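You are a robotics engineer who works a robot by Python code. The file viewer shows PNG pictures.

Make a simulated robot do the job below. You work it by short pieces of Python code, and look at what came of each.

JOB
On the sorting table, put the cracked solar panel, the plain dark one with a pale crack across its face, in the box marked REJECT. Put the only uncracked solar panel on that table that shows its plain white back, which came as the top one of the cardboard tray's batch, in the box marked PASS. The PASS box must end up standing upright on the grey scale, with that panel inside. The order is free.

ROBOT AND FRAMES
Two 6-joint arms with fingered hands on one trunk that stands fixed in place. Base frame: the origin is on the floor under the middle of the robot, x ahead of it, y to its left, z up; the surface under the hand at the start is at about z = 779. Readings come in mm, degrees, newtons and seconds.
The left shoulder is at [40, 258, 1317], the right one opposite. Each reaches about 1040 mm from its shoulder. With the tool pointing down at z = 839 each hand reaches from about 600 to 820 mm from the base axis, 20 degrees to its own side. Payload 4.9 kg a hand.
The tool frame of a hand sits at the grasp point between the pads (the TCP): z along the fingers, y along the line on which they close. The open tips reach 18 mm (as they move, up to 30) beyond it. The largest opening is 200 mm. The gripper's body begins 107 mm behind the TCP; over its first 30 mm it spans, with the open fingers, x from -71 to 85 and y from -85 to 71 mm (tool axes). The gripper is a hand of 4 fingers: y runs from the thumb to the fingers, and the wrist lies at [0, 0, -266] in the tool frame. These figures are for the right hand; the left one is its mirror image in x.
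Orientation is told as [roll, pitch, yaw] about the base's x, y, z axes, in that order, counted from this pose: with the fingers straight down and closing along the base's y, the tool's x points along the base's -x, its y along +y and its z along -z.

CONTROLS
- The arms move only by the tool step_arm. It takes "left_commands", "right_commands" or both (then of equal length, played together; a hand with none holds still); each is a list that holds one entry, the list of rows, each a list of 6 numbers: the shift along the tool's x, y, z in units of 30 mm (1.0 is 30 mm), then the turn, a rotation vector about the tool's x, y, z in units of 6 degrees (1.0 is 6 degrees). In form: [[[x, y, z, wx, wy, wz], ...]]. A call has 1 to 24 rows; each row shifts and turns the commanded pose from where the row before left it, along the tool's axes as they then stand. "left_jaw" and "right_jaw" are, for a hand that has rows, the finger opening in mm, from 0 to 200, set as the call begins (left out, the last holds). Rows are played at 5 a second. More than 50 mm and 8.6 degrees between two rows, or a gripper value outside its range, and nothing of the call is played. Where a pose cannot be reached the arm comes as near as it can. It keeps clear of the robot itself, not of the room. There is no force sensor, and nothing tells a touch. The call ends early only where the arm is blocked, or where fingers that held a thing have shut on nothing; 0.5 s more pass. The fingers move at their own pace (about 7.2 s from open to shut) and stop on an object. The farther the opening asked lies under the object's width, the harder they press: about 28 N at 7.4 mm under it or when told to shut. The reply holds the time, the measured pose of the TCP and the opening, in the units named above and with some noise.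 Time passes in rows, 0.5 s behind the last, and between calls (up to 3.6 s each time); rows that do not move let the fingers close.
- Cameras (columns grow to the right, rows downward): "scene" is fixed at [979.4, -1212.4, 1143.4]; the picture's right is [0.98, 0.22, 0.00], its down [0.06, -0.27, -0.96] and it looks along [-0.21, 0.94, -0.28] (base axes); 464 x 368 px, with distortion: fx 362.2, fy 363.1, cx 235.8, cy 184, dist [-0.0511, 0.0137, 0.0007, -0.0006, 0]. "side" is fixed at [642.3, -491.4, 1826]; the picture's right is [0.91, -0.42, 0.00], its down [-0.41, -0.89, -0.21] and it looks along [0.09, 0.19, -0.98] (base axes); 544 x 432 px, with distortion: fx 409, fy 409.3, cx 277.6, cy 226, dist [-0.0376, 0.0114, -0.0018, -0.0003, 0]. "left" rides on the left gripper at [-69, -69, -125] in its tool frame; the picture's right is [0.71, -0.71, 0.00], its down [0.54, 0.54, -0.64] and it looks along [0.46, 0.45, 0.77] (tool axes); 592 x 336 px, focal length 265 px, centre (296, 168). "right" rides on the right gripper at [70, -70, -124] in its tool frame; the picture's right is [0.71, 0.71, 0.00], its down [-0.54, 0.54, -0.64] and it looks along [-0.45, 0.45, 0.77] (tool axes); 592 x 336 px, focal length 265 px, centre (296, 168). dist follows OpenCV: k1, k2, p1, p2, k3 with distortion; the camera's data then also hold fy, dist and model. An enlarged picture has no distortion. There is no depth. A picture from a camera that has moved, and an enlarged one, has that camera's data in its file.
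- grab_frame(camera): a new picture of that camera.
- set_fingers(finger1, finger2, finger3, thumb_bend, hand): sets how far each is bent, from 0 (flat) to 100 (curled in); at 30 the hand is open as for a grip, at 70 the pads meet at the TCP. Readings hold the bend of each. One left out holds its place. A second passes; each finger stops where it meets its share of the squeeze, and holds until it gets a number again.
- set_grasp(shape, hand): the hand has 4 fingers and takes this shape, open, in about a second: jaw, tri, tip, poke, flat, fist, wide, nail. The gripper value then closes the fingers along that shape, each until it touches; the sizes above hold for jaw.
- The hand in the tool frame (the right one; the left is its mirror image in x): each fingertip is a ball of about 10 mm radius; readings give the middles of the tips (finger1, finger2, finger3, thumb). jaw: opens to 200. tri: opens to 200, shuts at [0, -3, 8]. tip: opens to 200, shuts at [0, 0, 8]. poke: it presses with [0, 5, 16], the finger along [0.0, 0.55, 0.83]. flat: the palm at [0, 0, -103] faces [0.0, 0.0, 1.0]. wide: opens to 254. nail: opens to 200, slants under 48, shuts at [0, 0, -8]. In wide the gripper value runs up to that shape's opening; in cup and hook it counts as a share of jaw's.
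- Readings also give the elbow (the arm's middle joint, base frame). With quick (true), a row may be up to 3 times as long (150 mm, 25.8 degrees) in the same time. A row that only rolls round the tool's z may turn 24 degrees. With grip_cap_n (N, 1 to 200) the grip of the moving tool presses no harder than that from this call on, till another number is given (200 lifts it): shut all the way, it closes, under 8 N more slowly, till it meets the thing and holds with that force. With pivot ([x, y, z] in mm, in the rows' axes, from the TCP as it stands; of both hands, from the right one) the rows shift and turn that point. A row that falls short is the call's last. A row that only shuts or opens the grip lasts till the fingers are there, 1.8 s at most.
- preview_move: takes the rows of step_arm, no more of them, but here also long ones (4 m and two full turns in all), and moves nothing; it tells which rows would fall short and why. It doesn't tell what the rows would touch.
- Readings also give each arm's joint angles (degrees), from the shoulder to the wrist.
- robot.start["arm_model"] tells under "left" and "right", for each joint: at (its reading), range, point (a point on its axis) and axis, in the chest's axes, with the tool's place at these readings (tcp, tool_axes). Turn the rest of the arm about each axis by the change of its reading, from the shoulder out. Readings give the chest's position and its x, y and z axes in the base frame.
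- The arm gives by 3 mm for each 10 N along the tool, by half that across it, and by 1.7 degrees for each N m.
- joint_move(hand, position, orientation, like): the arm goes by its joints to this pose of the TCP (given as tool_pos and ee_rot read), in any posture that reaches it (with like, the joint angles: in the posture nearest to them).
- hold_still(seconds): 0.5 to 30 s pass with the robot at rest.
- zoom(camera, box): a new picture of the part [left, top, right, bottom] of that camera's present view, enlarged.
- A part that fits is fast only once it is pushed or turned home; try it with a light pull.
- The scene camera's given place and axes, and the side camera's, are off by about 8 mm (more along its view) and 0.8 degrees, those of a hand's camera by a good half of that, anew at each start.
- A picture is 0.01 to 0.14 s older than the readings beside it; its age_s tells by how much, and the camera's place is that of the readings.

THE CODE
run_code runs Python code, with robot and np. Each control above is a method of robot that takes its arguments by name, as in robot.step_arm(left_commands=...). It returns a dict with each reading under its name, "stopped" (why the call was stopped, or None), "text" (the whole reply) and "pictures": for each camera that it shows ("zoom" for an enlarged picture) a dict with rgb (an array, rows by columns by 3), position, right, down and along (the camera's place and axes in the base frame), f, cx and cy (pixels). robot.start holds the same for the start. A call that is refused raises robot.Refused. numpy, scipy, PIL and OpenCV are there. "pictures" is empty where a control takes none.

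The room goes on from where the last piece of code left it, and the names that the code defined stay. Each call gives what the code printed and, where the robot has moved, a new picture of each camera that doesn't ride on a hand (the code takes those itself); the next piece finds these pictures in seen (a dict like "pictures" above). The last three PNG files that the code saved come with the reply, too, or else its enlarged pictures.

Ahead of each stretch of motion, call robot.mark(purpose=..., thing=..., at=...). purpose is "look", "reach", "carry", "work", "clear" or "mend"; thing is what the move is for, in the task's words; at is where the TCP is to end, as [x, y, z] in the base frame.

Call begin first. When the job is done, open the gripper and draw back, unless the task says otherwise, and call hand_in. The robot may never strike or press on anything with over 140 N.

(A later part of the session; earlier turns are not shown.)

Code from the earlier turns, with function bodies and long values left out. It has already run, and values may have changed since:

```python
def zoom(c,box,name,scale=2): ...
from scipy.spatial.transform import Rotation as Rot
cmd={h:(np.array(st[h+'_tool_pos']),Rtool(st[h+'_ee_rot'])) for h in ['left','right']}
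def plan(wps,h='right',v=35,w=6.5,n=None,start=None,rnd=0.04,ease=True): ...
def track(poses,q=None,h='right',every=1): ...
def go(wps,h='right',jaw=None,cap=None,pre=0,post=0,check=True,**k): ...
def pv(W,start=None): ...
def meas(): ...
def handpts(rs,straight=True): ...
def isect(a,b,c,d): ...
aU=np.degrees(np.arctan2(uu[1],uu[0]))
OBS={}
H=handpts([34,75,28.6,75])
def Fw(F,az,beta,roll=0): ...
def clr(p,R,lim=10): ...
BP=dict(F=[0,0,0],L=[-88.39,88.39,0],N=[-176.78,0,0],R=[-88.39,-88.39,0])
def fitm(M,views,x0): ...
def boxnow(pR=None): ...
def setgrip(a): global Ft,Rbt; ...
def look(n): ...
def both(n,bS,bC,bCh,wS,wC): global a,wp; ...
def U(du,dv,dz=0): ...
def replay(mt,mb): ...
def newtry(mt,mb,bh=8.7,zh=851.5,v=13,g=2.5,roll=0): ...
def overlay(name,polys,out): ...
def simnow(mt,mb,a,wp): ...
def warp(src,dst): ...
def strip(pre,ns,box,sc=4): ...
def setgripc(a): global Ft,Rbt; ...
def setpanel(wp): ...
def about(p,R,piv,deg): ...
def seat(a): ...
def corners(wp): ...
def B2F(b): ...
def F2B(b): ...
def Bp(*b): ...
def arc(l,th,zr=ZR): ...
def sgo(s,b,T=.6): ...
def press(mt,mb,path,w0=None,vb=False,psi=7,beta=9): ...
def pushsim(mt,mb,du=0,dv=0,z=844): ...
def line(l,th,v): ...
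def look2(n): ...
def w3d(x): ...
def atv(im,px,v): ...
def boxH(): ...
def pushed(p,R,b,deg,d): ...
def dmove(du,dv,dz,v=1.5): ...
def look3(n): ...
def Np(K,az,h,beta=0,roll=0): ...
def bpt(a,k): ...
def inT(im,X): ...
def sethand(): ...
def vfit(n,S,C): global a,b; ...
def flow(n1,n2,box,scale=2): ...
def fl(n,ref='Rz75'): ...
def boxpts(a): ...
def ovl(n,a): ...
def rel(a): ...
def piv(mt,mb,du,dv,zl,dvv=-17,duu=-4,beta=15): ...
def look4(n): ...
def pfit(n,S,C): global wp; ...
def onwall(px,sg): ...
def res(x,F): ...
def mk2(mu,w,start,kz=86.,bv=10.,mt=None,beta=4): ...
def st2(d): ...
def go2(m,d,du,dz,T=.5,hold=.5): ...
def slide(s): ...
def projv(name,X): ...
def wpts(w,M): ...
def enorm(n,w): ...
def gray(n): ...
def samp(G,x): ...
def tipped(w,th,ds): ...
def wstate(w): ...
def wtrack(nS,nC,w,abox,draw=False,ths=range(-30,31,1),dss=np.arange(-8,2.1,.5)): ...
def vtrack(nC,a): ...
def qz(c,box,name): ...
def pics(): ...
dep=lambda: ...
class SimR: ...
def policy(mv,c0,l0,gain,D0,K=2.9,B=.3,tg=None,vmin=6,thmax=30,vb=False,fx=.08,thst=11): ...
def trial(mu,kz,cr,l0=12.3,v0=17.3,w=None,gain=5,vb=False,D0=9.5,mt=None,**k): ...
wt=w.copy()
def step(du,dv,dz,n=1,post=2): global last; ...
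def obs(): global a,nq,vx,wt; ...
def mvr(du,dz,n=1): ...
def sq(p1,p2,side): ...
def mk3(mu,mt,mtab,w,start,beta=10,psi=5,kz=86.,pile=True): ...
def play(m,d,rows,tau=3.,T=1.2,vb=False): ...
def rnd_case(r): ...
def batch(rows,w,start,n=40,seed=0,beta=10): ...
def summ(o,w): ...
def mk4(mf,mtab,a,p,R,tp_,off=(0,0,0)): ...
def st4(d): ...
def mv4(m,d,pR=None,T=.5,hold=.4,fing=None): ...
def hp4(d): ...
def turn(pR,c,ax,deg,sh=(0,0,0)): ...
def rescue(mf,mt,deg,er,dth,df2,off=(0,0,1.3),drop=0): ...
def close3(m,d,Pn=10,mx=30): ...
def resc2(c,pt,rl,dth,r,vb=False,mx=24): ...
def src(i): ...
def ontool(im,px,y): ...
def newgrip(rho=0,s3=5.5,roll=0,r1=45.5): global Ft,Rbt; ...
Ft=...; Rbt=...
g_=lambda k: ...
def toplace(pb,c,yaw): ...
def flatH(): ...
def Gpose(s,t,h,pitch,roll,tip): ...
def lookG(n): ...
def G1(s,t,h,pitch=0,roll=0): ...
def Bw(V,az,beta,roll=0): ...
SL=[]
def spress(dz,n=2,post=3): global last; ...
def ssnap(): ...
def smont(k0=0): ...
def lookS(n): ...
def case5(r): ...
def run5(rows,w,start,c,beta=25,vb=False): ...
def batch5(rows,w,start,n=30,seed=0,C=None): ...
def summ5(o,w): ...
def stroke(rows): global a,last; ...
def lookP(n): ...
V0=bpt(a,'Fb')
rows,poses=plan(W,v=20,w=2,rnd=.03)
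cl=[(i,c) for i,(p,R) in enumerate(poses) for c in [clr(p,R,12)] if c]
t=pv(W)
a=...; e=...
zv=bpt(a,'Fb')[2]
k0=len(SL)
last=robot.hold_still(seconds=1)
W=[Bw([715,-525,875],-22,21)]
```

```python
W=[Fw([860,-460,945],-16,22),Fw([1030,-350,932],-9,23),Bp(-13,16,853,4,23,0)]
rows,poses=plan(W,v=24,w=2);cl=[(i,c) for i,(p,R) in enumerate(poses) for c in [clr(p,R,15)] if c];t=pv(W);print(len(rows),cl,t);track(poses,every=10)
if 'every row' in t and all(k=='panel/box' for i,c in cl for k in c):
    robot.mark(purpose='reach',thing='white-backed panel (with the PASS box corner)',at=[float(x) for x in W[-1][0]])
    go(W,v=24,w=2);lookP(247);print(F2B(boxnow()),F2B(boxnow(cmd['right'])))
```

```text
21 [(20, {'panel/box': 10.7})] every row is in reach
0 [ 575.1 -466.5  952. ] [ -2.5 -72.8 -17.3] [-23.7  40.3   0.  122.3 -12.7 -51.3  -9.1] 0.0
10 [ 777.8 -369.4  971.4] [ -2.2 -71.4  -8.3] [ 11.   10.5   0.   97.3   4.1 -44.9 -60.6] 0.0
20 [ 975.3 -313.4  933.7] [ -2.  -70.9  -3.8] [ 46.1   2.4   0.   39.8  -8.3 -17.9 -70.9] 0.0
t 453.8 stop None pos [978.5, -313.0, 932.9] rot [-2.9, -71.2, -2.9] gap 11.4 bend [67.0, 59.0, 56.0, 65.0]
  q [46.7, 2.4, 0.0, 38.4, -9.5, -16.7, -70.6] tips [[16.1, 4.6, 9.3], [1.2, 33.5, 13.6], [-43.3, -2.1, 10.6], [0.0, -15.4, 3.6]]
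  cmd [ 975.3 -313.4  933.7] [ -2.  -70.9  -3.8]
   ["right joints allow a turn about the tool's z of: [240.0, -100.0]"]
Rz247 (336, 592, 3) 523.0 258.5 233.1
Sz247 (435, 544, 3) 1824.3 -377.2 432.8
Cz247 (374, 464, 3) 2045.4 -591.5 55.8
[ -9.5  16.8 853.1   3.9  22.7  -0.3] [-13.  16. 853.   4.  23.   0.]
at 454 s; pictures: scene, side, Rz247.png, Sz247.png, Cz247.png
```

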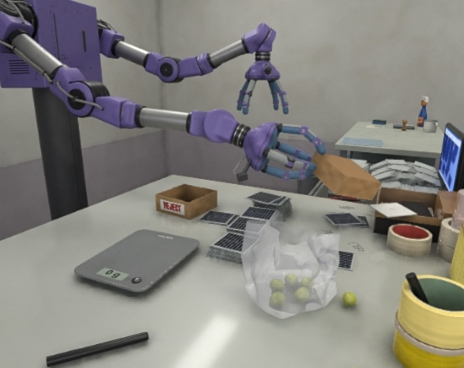

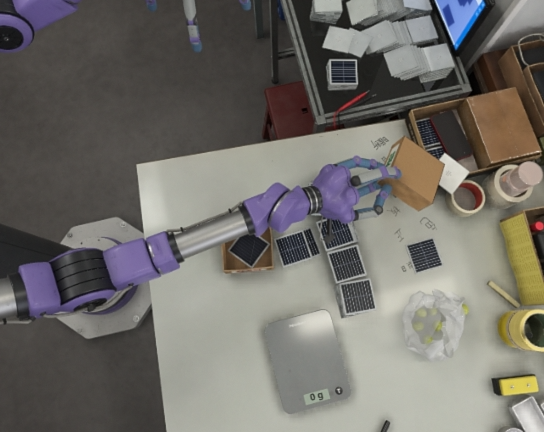

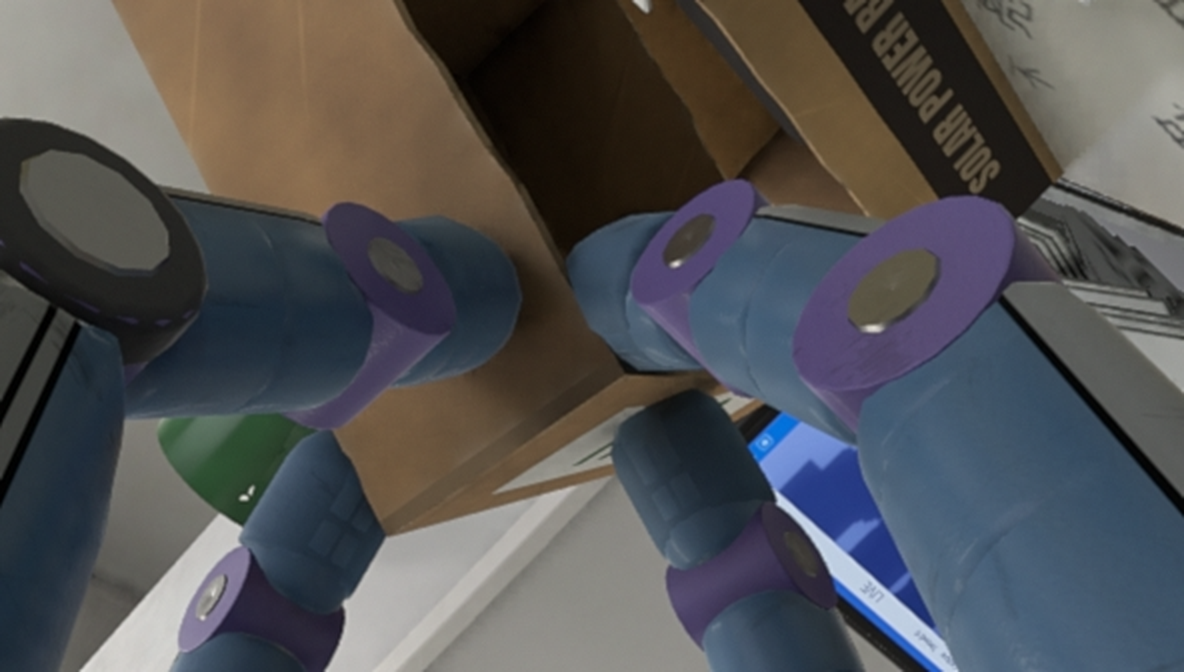

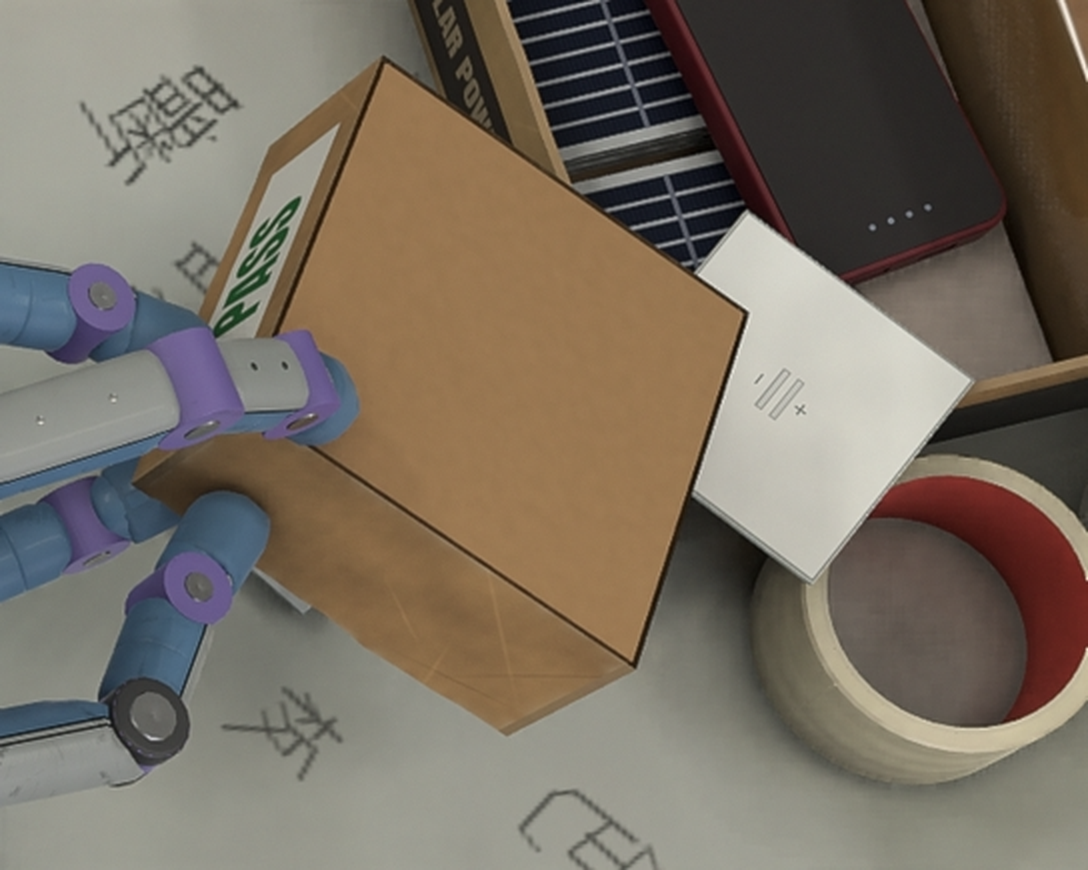

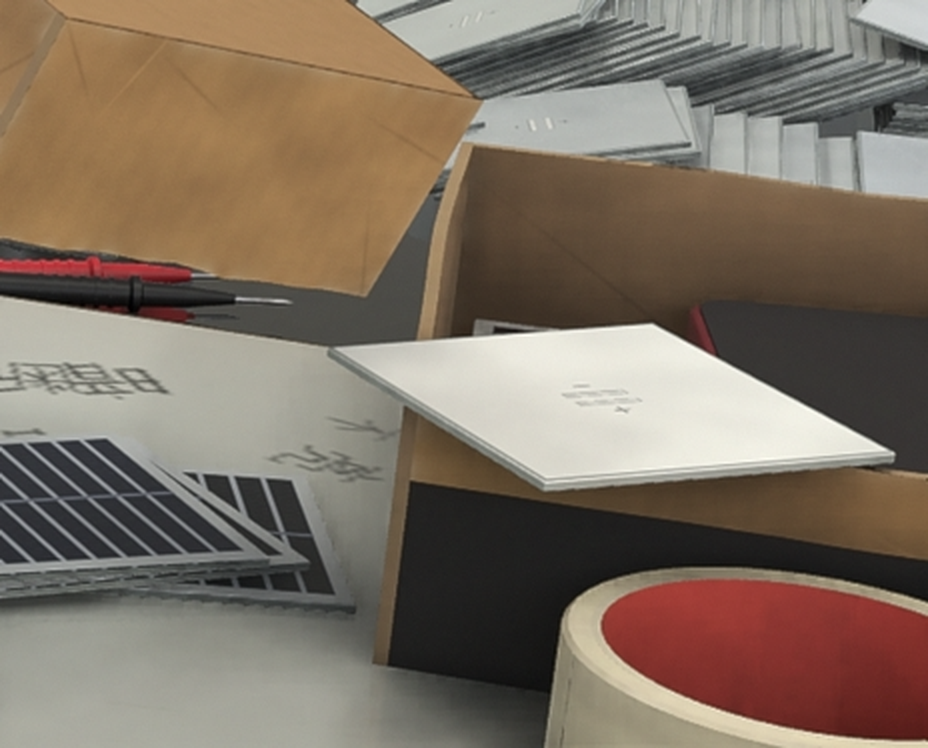

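```python
a,e=fitm(BP,{'Sz247':{'F':(747,313),'L':(384,57),'R':(637,667),'Rb':(507,735),'Lb':(268,148),'Nb':(133,482)},'Cz247':{'F':(482,101),'Fb':(366,297)}},boxnow())
print(a,e,F2B(a));rel(a)
def setgripm(a):
    global Ft,Rbt
    pm,Rm=meas();Ft=Rm.T@(w3d(a[:3])-pm);Rbt=Rm.T@Rot.from_euler('ZYX',[a[3]+aU,a[4],a[5]],degrees=True).as_matrix();H['box']=boxH()
setgripm(a);print(F2B(boxnow()),F2B(boxnow(cmd['right'])))
wp=np.array([38.3,9.5,842.3,-9.2,0,0]);setpanel(wp);print(corners(wp)[0])
def st(du,dv,dz,n=1,post=0):
    global a
    step(du,dv,dz,n,post);a=boxnow();return obs()
b=F2B(a);robot.mark(purpose='work',thing='white-backed panel (tip it and draw it nearer with the PASS box corner)',at=[float(x) for x in Bp(-42,16,828,4,23,0)[0]])
st(-11.3-b[0]+.8,16.6-b[1],843.5-b[2],n=3)
zoom('scene',[362,190,398,219],'Cz');zoom('side',[362,130,482,226],'Sz')
```

```text
[  7.9  18.9 901.6   4.   22.3  -0.4] 2.4 [-11.   17.2 855.4   4.   22.3  -0.4]
N,Nb in tool [array([-37.3,   4.6,  -2.2]), array([12.6,  5.6, -5.3])] yaw,-rho,roll [-1.5  3.6  1.1]
[-11.   17.2 855.4   4.   22.3  -0.4] [-14.5  16.4 855.3   4.   22.7  -0.1]
[-17.1  18.5 842.3]
238 454.9 cmd [-14.   15.8 843.4] kin [-12.7  15.8 842.6] vtx [-11.4 843.2] c,v,yaw,tilt,side,h [38.3  9.3 -9.2 -0.  -0.2  3. ] 0.19 161
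Cz (374, 464, 3) 4545.8 -1594.3 -72.4
Sz (435, 544, 3) 1824.3 -377.2 432.8
at 455 s; pictures: scene, side, Cz.png, Sz.png
```

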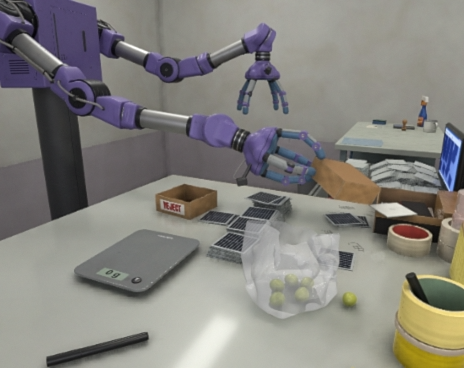

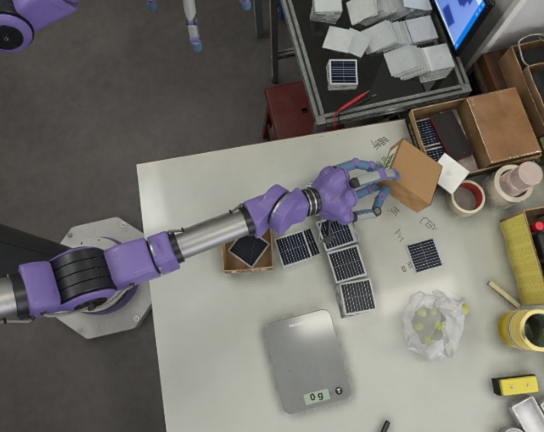

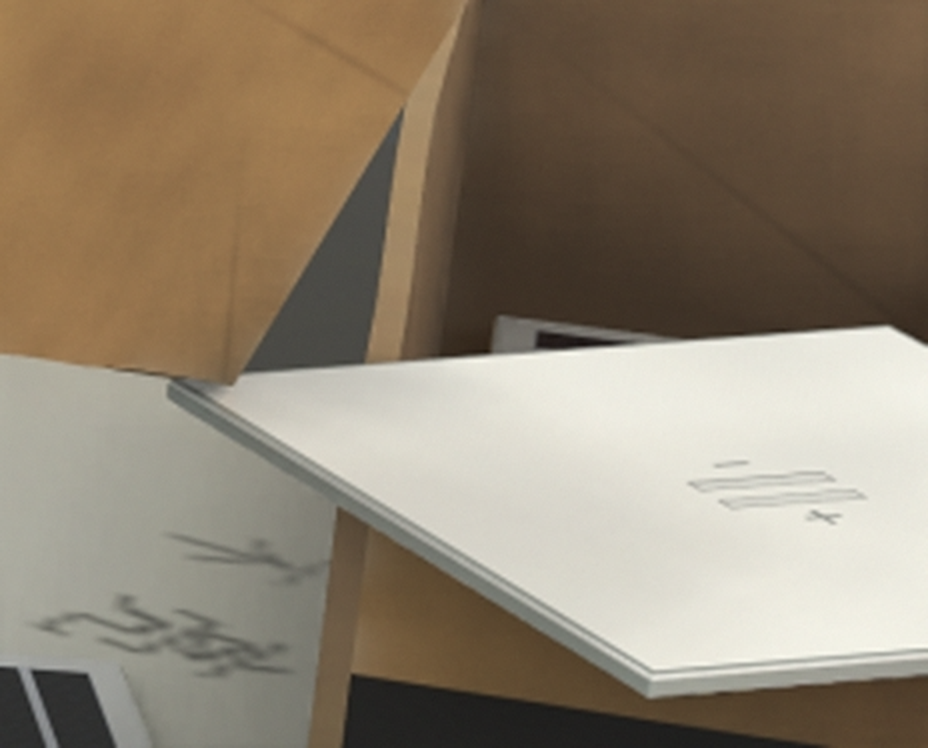

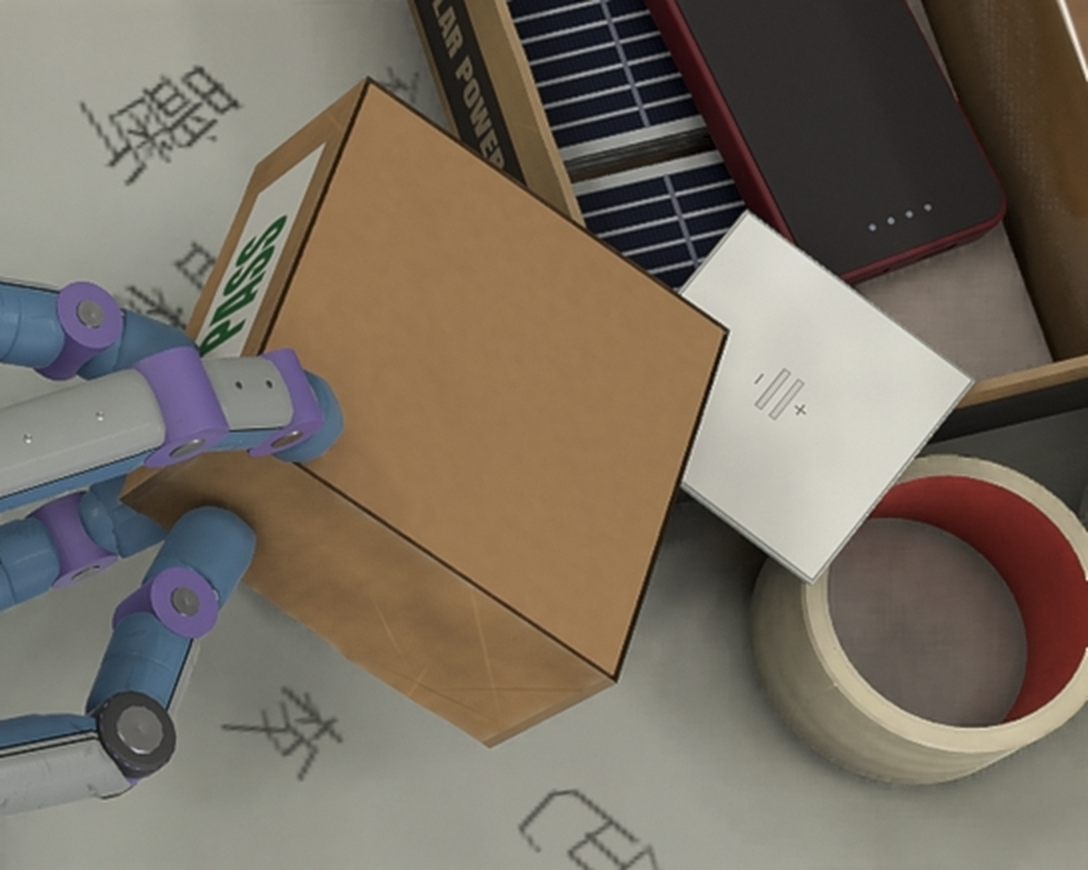

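```python
for i in range(3):
    s=st(0,0,-1.6)
    if s[3]>8 or abs(s[2]+9.2)>4: break
print(last['right_fingertips'])
def lookZ(): zoom('scene',[350,172,420,228],'Cz');zoom('side',[385,135,475,207],'Sz')
lookZ()
```

```text
239 455.3 cmd [-14.   15.8 841.8] kin [-12.4  16.7 842.6] vtx [-11.1 842.5] c,v,yaw,tilt,side,h [38.3  9.3 -9.3 -0.  -0.2  3. ] 0.2 159
240 456.1 cmd [-14.   15.8 840.2] kin [-12.6  15.5 839.4] vtx [-11.8 839.5] c,v,yaw,tilt,side,h [39.1  9.3 -9.2 15.8  0.5  2.8] 0.26 167
[[16.1, 4.6, 9.3], [1.2, 33.5, 13.6], [-43.3, -2.1, 10.6], [0.0, -15.4, 3.6]]
Cz (374, 464, 3) 2334.5 -740.1 83.0
Sz (435, 544, 3) 2429.0 -639.5 545.8
at 456 s; pictures: scene, side, Cz.png, Sz.png
```

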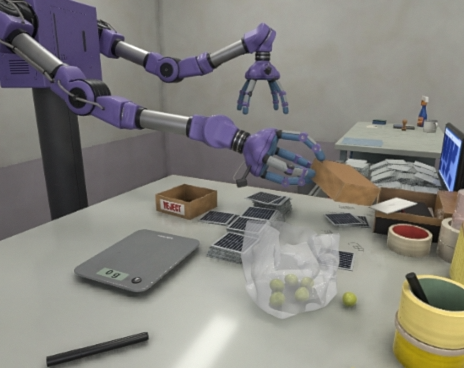

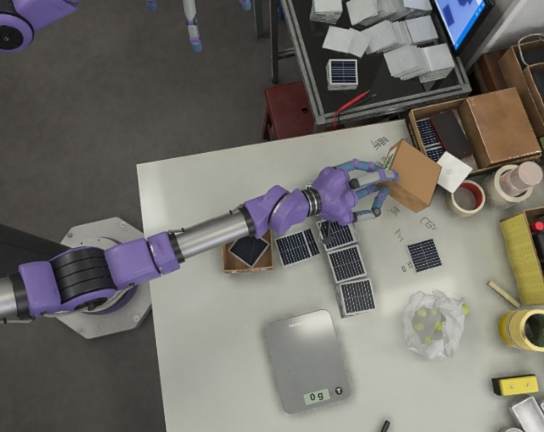

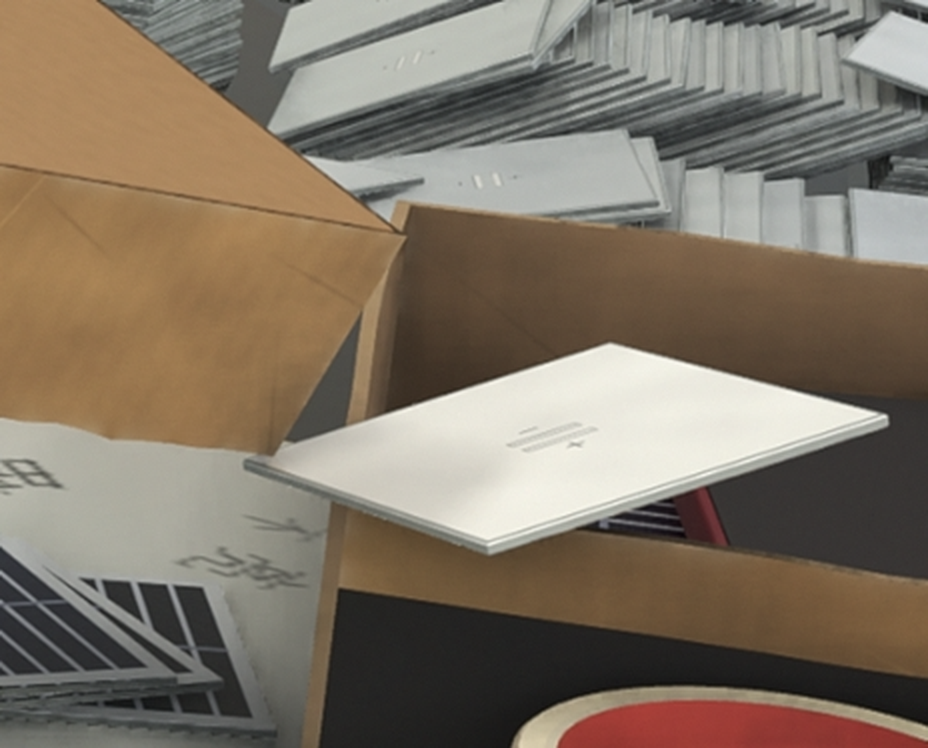

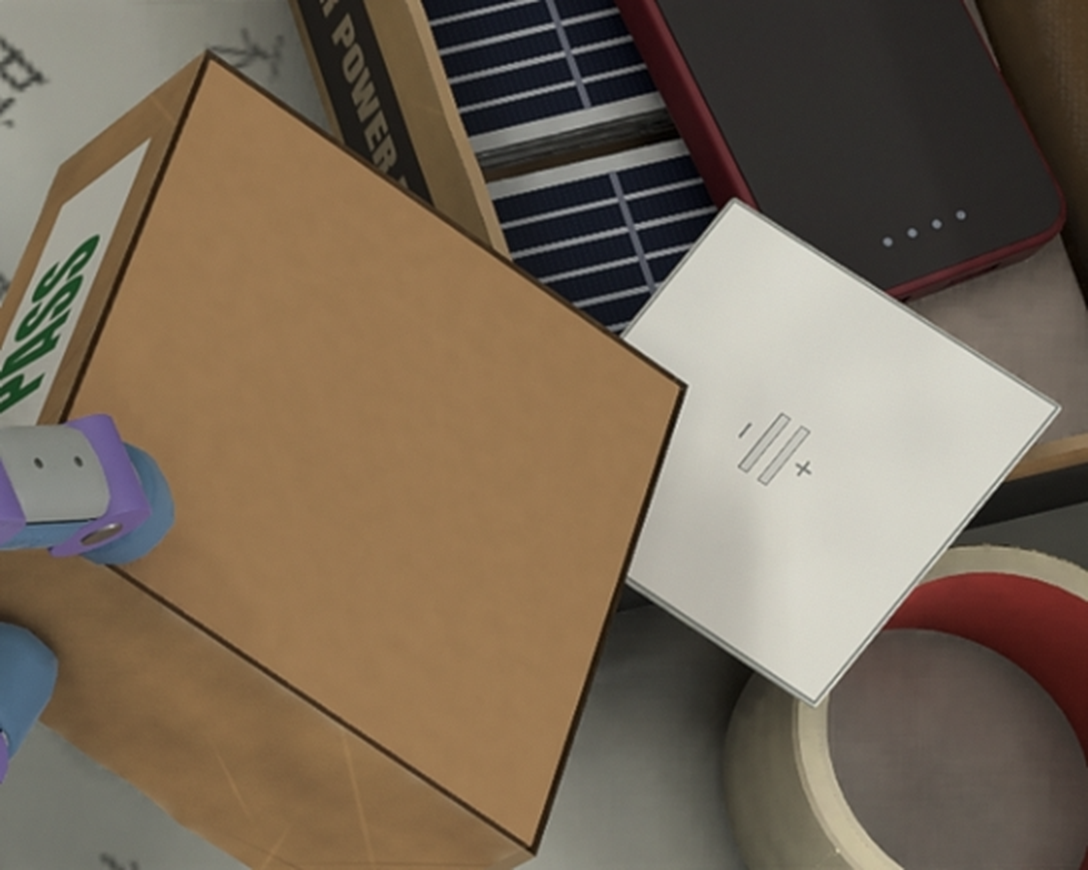

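```python
def margin():
    Rw=Rot.from_euler('ZYX',wt[3:],degrees=True);x=Rw.inv().apply(vx-wt[:3]);return x+[56.07,0,0]
print(margin())
for i in range(4):
    s=st(0,0,-1.2);print('   vertex on panel',margin())
    if s[3]>24.5 or abs(s[2]+9.2)>4 or margin()[0]<3: break
lookZ()
```

```text
[ 5.1 -1.7  0. ]
241 456.8 cmd [-14.   15.8 839. ] kin [-13.7  17.  837.8] vtx [-12.1 838. ] c,v,yaw,tilt,side,h [39.2  9.4 -9.4 20.   0.5  2.7] 0.26 167
   vertex on panel [ 4.4 -0.4 -0.4]
242 457.4 cmd [-14.   15.8 837.8] kin [-12.5  16.9 836.5] vtx [-11.6 836.6] c,v,yaw,tilt,side,h [ 39.4   9.3 -10.4  28.3   0.6   2.6] 0.24 163
   vertex on panel [ 4.4 -0.7 -0.1]
Cz (374, 464, 3) 2334.5 -740.1 83.0
Sz (435, 544, 3) 2429.0 -639.5 545.8
at 457 s; pictures: scene, side, Cz.png, Sz.png
```

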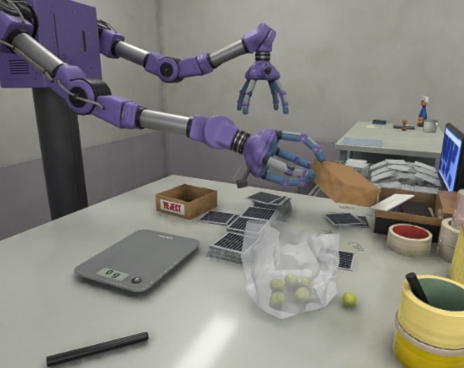

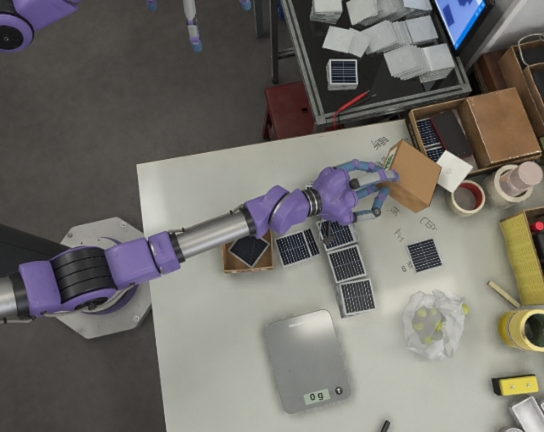

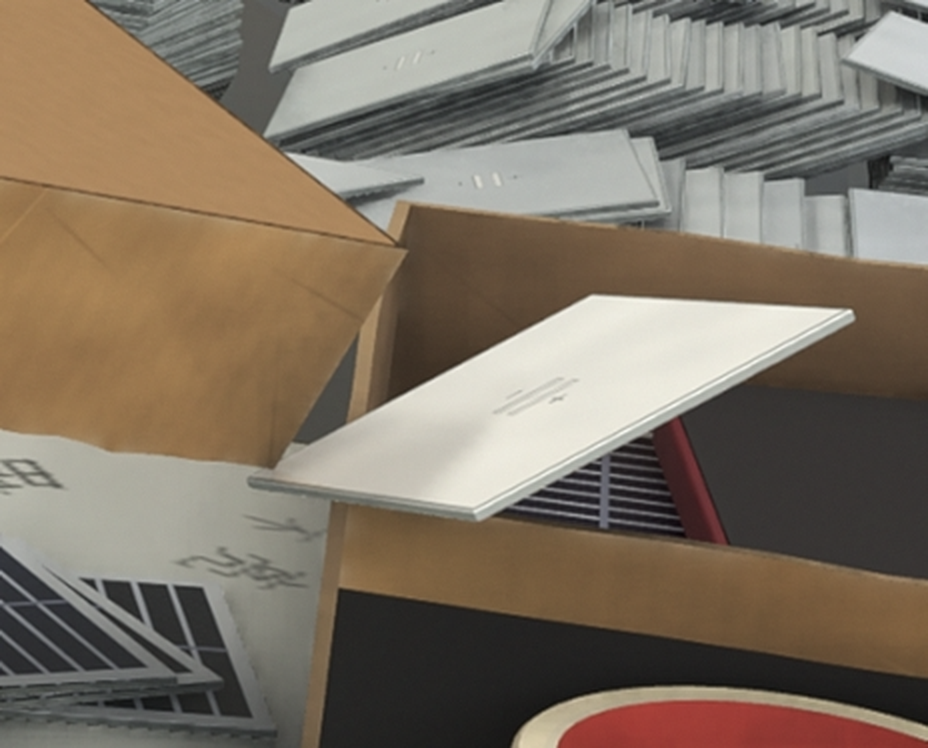

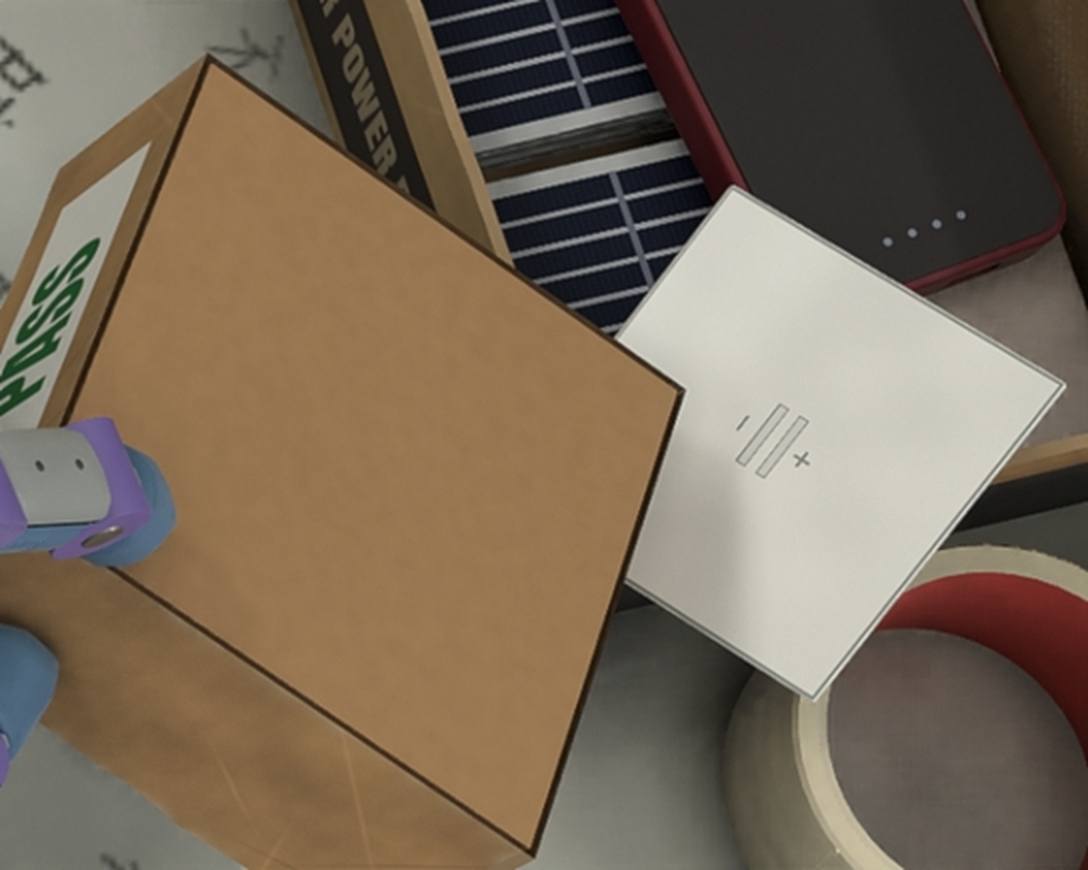

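```python
for i in range(4):
    s=st(-1.1,-.15,-.9);m_=margin();print('   vertex on panel',m_)
    if s[3]>34 or abs(s[2]+9.2)>5 or m_[0]<3.2 or s[0]<37.5: break
lookZ()
```

```text
243 457.9 cmd [-15.1  15.6 836.9] kin [-14.5  17.3 835.4] vtx [-13. 836.] c,v,yaw,tilt,side,h [ 38.    9.2 -10.   26.3   0.6   2.7] 0.25 164
   vertex on panel [ 4.  -0.  -0.5]
244 458.7 cmd [-16.2  15.5 836. ] kin [-15.3  16.8 834.6] vtx [-14.2 835. ] c,v,yaw,tilt,side,h [36.7  9.9 -9.3 27.4  1.6  2.4] 0.33 156
   vertex on panel [ 4.1 -0.6 -0.4]
Cz (374, 464, 3) 2334.5 -740.1 83.0
Sz (435, 544, 3) 2429.0 -639.5 545.8
at 459 s; pictures: scene, side, Cz.png, Sz.png
```

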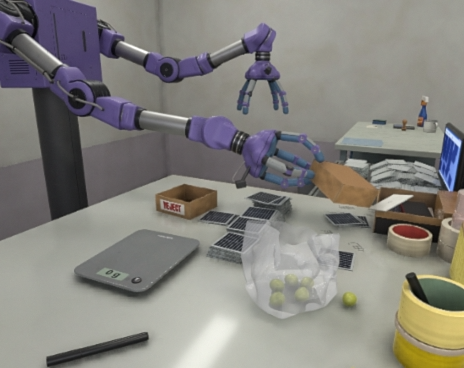

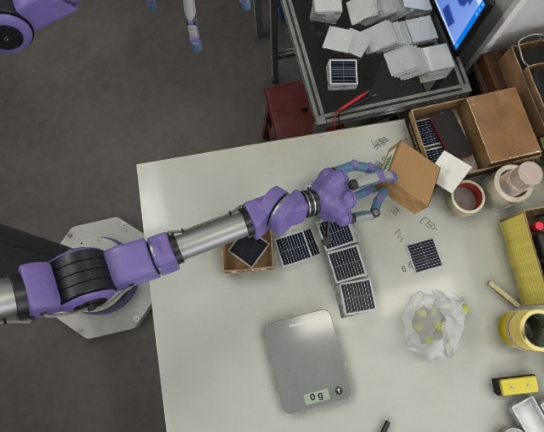

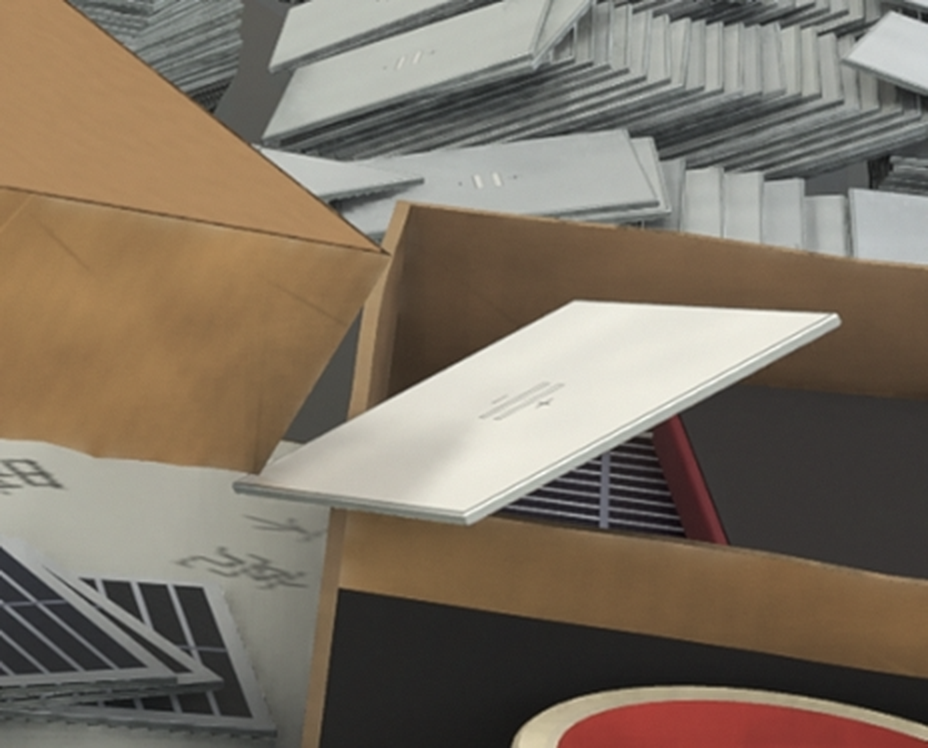

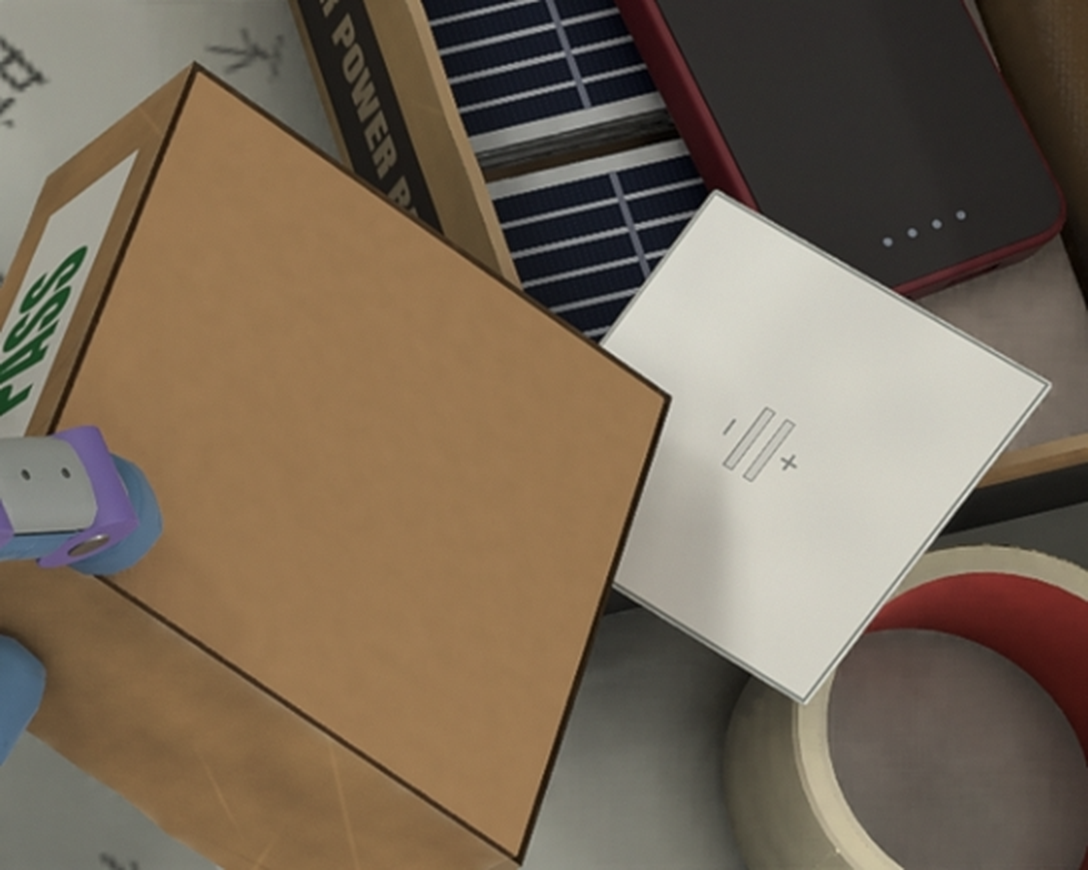

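```python
def draw(du,tt,dv=0):
    s=wstate(wt);a_=-vx[0];T=lambda x:np.tan(np.radians(x))
    dz=-np.clip((a_+du)*T(tt)-a_*T(s[3]),-.8,du*1.0)
    s=st(-du,dv,dz);m_=margin();print('   dz %.1f vertex on panel'%dz,m_);return s,m_
for tt in (26,25.5,25,24):
    s,m_=draw(2.2,tt,-.15)
    if s[3]>32 or s[1]<8 or s[1]>14 or m_[0]<3.1 or m_[0]>6: break
lookZ()
```

```text
245 459.6 cmd [-18.4  15.3 835.4] kin [-18.   17.1 832.2] vtx [-17.1 832.8] c,v,yaw,tilt,side,h [32.6  9.  -9.8 29.6  0.6  2.6] 0.22 163
   dz -0.6 vertex on panel [ 4.5  0.5 -0.4]
246 460.1 cmd [-20.6  15.2 835.9] kin [-19.1  17.2 835.6] vtx [-18.9 834.6] c,v,yaw,tilt,side,h [31.3  8.8 -9.8 22.3  0.6  2.6] 0.21 163
   dz 0.5 vertex on panel [ 4.6  0.3 -0.4]
247 460.9 cmd [-22.8  15.  833.8] kin [-21.8  15.9 832.9] vtx [-21.1 832.4] c,v,yaw,tilt,side,h [29.1  9.2 -8.7 25.7  0.6  2.6] 0.21 165
   dz -2.1 vertex on panel [ 4.3 -0.4 -0.3]
248 461.6 cmd [-25.   14.9 833.6] kin [-24.7  15.9 832.3] vtx [-23.5 831.9] c,v,yaw,tilt,side,h [26.3  8.8 -9.5 24.6  0.6  2.6] 0.28 165
   dz -0.2 vertex on panel [ 4.5 -0.7 -0.2]
Cz (374, 464, 3) 2334.5 -740.1 83.0
Sz (435, 544, 3) 2429.0 -639.5 545.8
at 462 s; pictures: scene, side, Cz.png, Sz.png
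```

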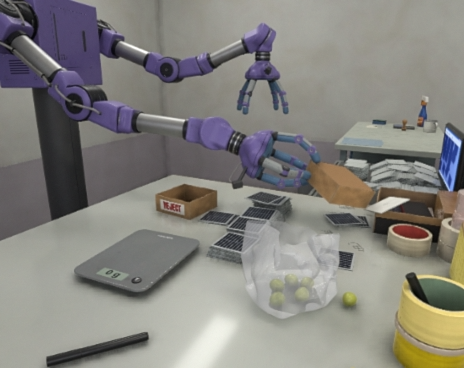

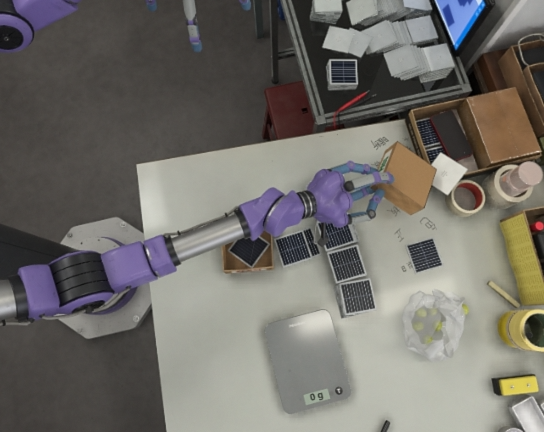

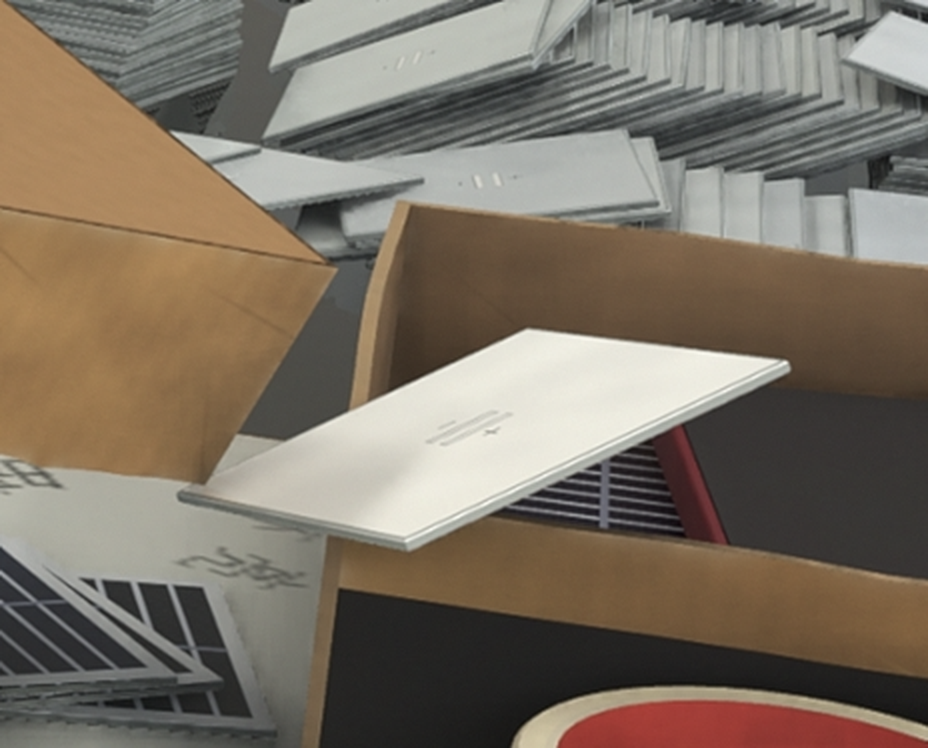

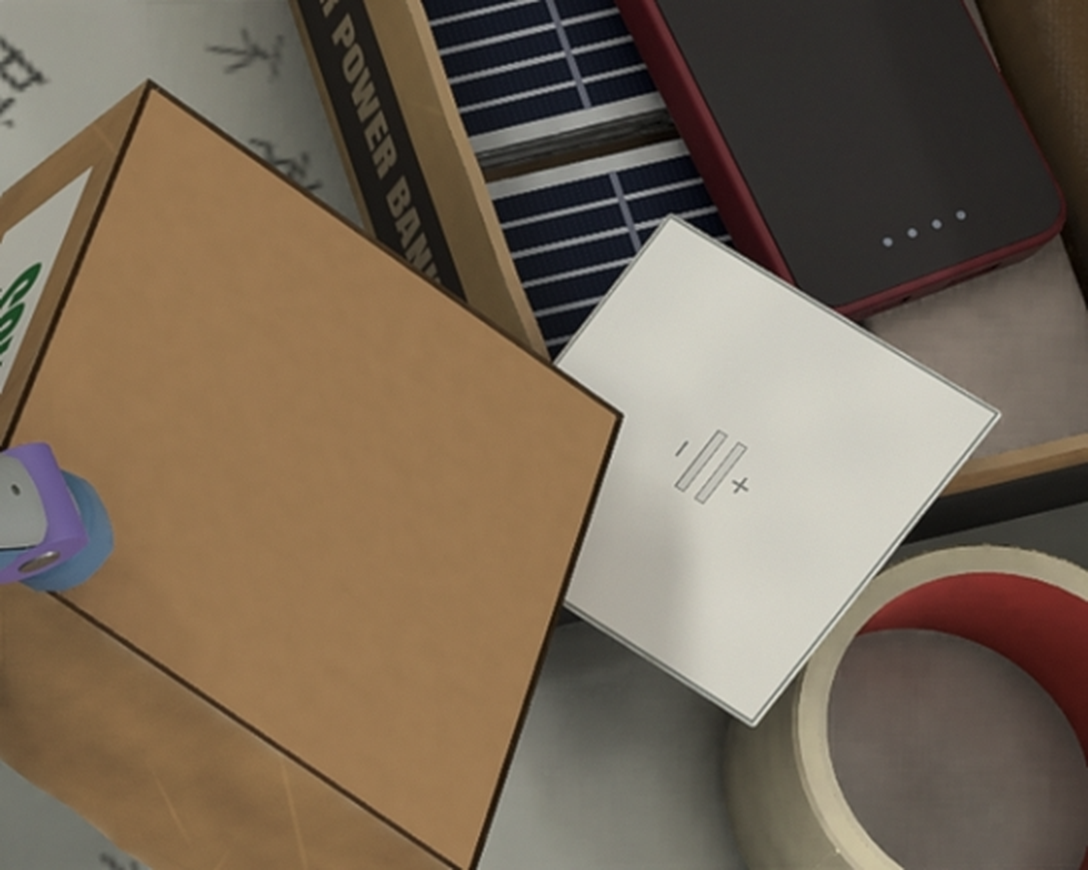

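```python
for tt in (23.5,22.5,22,21):
    s,m_=draw(2.2,tt,-1.0)
    if s[3]>28 or s[1]<8 or s[1]>16 or m_[0]-abs(m_[1])<2.2 or m_[0]>6 or m_[0]<3.4: break
lookZ()
```

```text
249 462.2 cmd [-27.2  13.9 833.2] kin [-26.2  16.9 832.4] vtx [-25.4 831.4] c,v,yaw,tilt,side,h [24.7  9.  -8.3 22.5  0.6  2.6] 0.29 166
   dz -0.4 vertex on panel [ 4.   1.  -0.7]
250 462.8 cmd [-29.4  12.9 832.2] kin [-29.2  14.8 830.6] vtx [-27.5 830.6] c,v,yaw,tilt,side,h [22.7  9.5 -6.8 23.2  0.6  2.5] 0.28 167
   dz -0.9 vertex on panel [ 4.1 -0.3 -0.4]
251 463.3 cmd [-31.6  11.9 832. ] kin [-30.2  13.3 830.9] vtx [-29.9 830.6] c,v,yaw,tilt,side,h [20.6  9.7 -5.4 21.8  0.5  2.6] 0.24 167
   dz -0.2 vertex on panel [ 4.1 -0.9 -0.1]
252 463.7 cmd [-33.8  10.9 831.6] kin [-33.5  13.9 830.7] vtx [-32.1 829.6] c,v,yaw,tilt,side,h [19.3 10.  -4.2 21.   0.5  2.6] 0.28 168
   dz -0.4 vertex on panel [ 3.   0.2 -0.7]
Cz (374, 464, 3) 2334.5 -740.1 83.0
Sz (435, 544, 3) 2429.0 -639.5 545.8
at 464 s; pictures: scene, side, Cz.png, Sz.png
```

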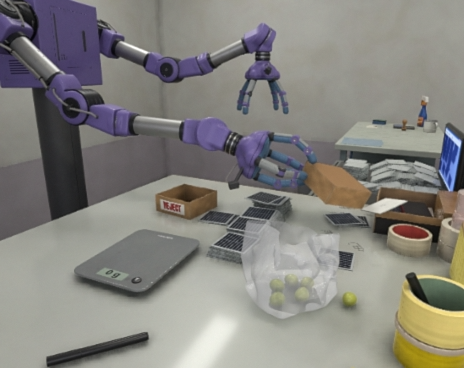

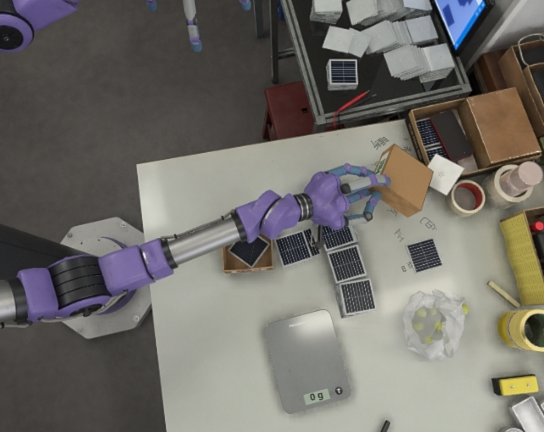

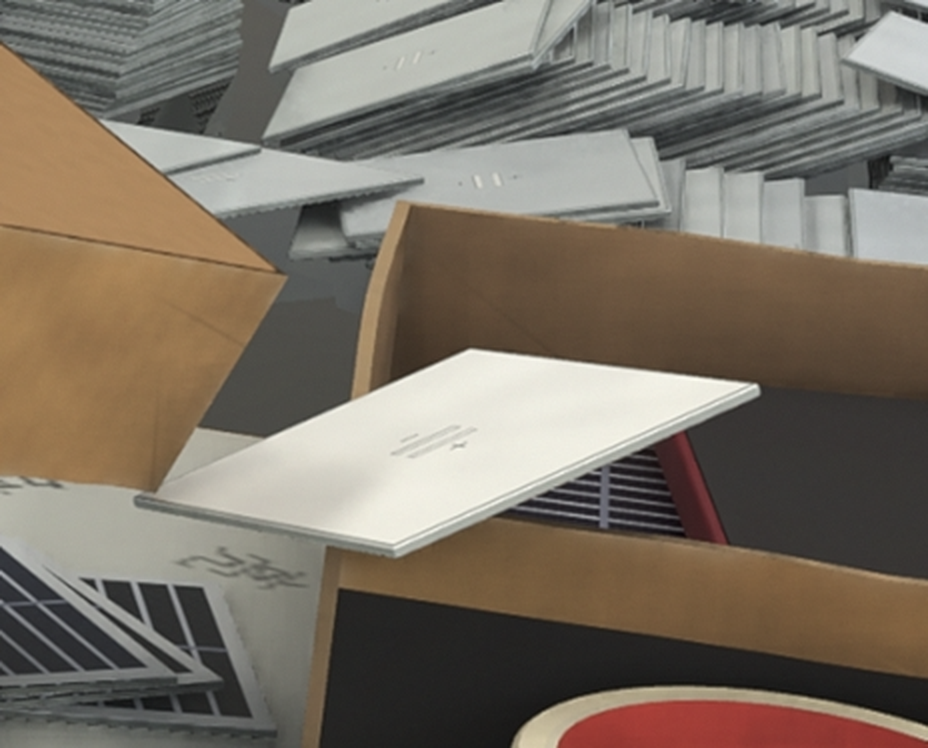

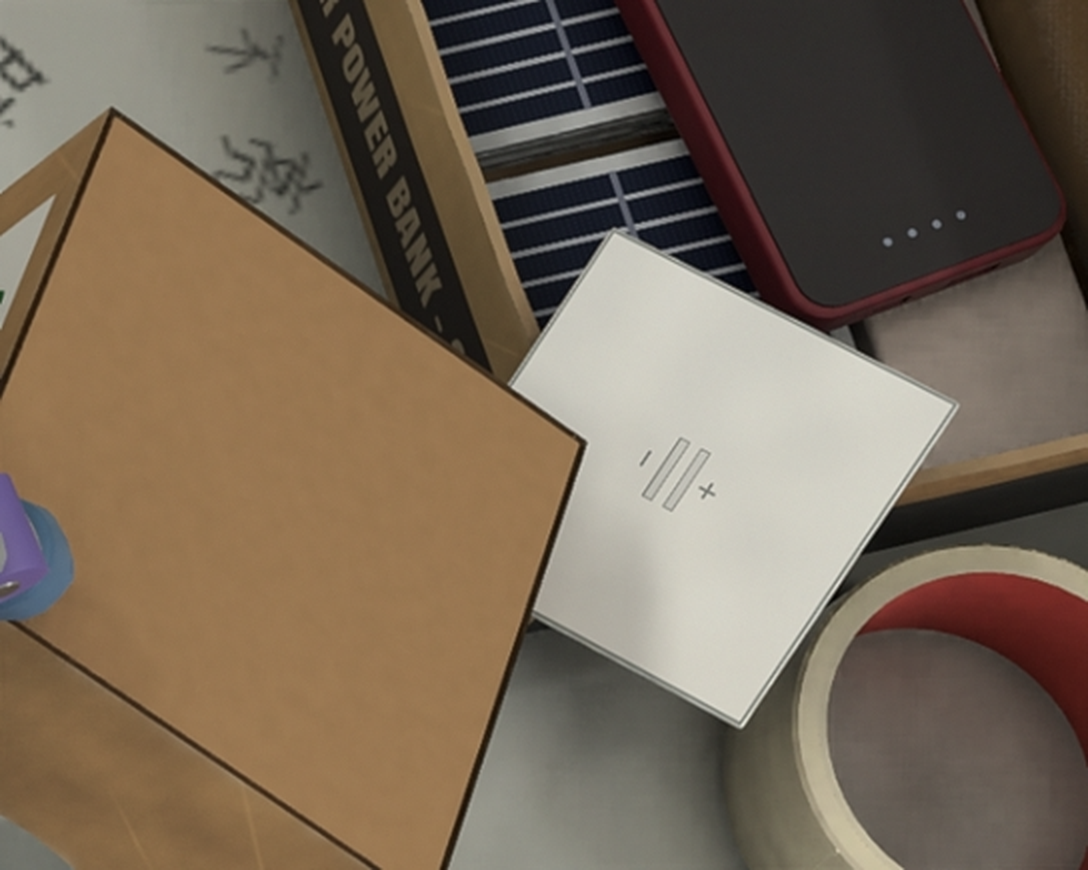

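```python
p,R=meas();print(clr(p,R,15),clr(p+U(-11,-2,-9),R,15))
print({k:round(float(((p+U(-11,-2,-9)+A[:,:3]@R.T)[:,2]-A[:,3]).min()),1) for k,A in H.items()})
s=st(1.5,0,-1.6);print(margin())
if 22.5<s[3]<28:
  for tt in (24.5,24.5):
    s,m_=draw(2.2,tt,-.6)
    if s[3]>28 or s[1]<8 or m_[0]-abs(m_[1])<1.8 or m_[0]>7 or m_[0]<2.6: break
lookZ();zoom('scene',[245,135,335,206],'Ch')
```

```text
{'panel/box': 11.0} {}
{'f1': 847.9, 'f2': 887.1, 'f3': 928.0, 'f4': 887.6, 'palm': 871.7, 'cam': 851.9, 'box': 821.7}
253 464.2 cmd [-32.3  10.9 830. ] kin [-31.   13.1 828.6] vtx [-30.6 827.6] c,v,yaw,tilt,side,h [19.2 10.  -4.4 25.5  0.5  2.6] 0.21 167
[ 3.8 -0.4 -0.5]
254 464.7 cmd [-34.5  10.3 829.7] kin [-34.2  11.8 828.6] vtx [-33.  828.2] c,v,yaw,tilt,side,h [17.1 10.1 -3.9 23.5  0.5  2.5] 0.28 169
   dz -0.3 vertex on panel [ 4.1 -1.6 -0.1]
255 465.2 cmd [-36.7   9.7 828. ] kin [-36.6   9.1 826.3] vtx [-35.3 825.9] c,v,yaw,tilt,side,h [13.7 10.4 -1.3 25.4  0.5  2.5] 0.27 167
   dz -1.7 vertex on panel [ 4.5 -2.2 -0. ]
Cz (374, 464, 3) 2334.5 -740.1 83.0
Sz (435, 544, 3) 2429.0 -639.5 545.8
Ch (374, 464, 3) 1857.5 -47.5 256.4
at 465 s; pictures: scene, side, Cz.png, Sz.png, Ch.png
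```

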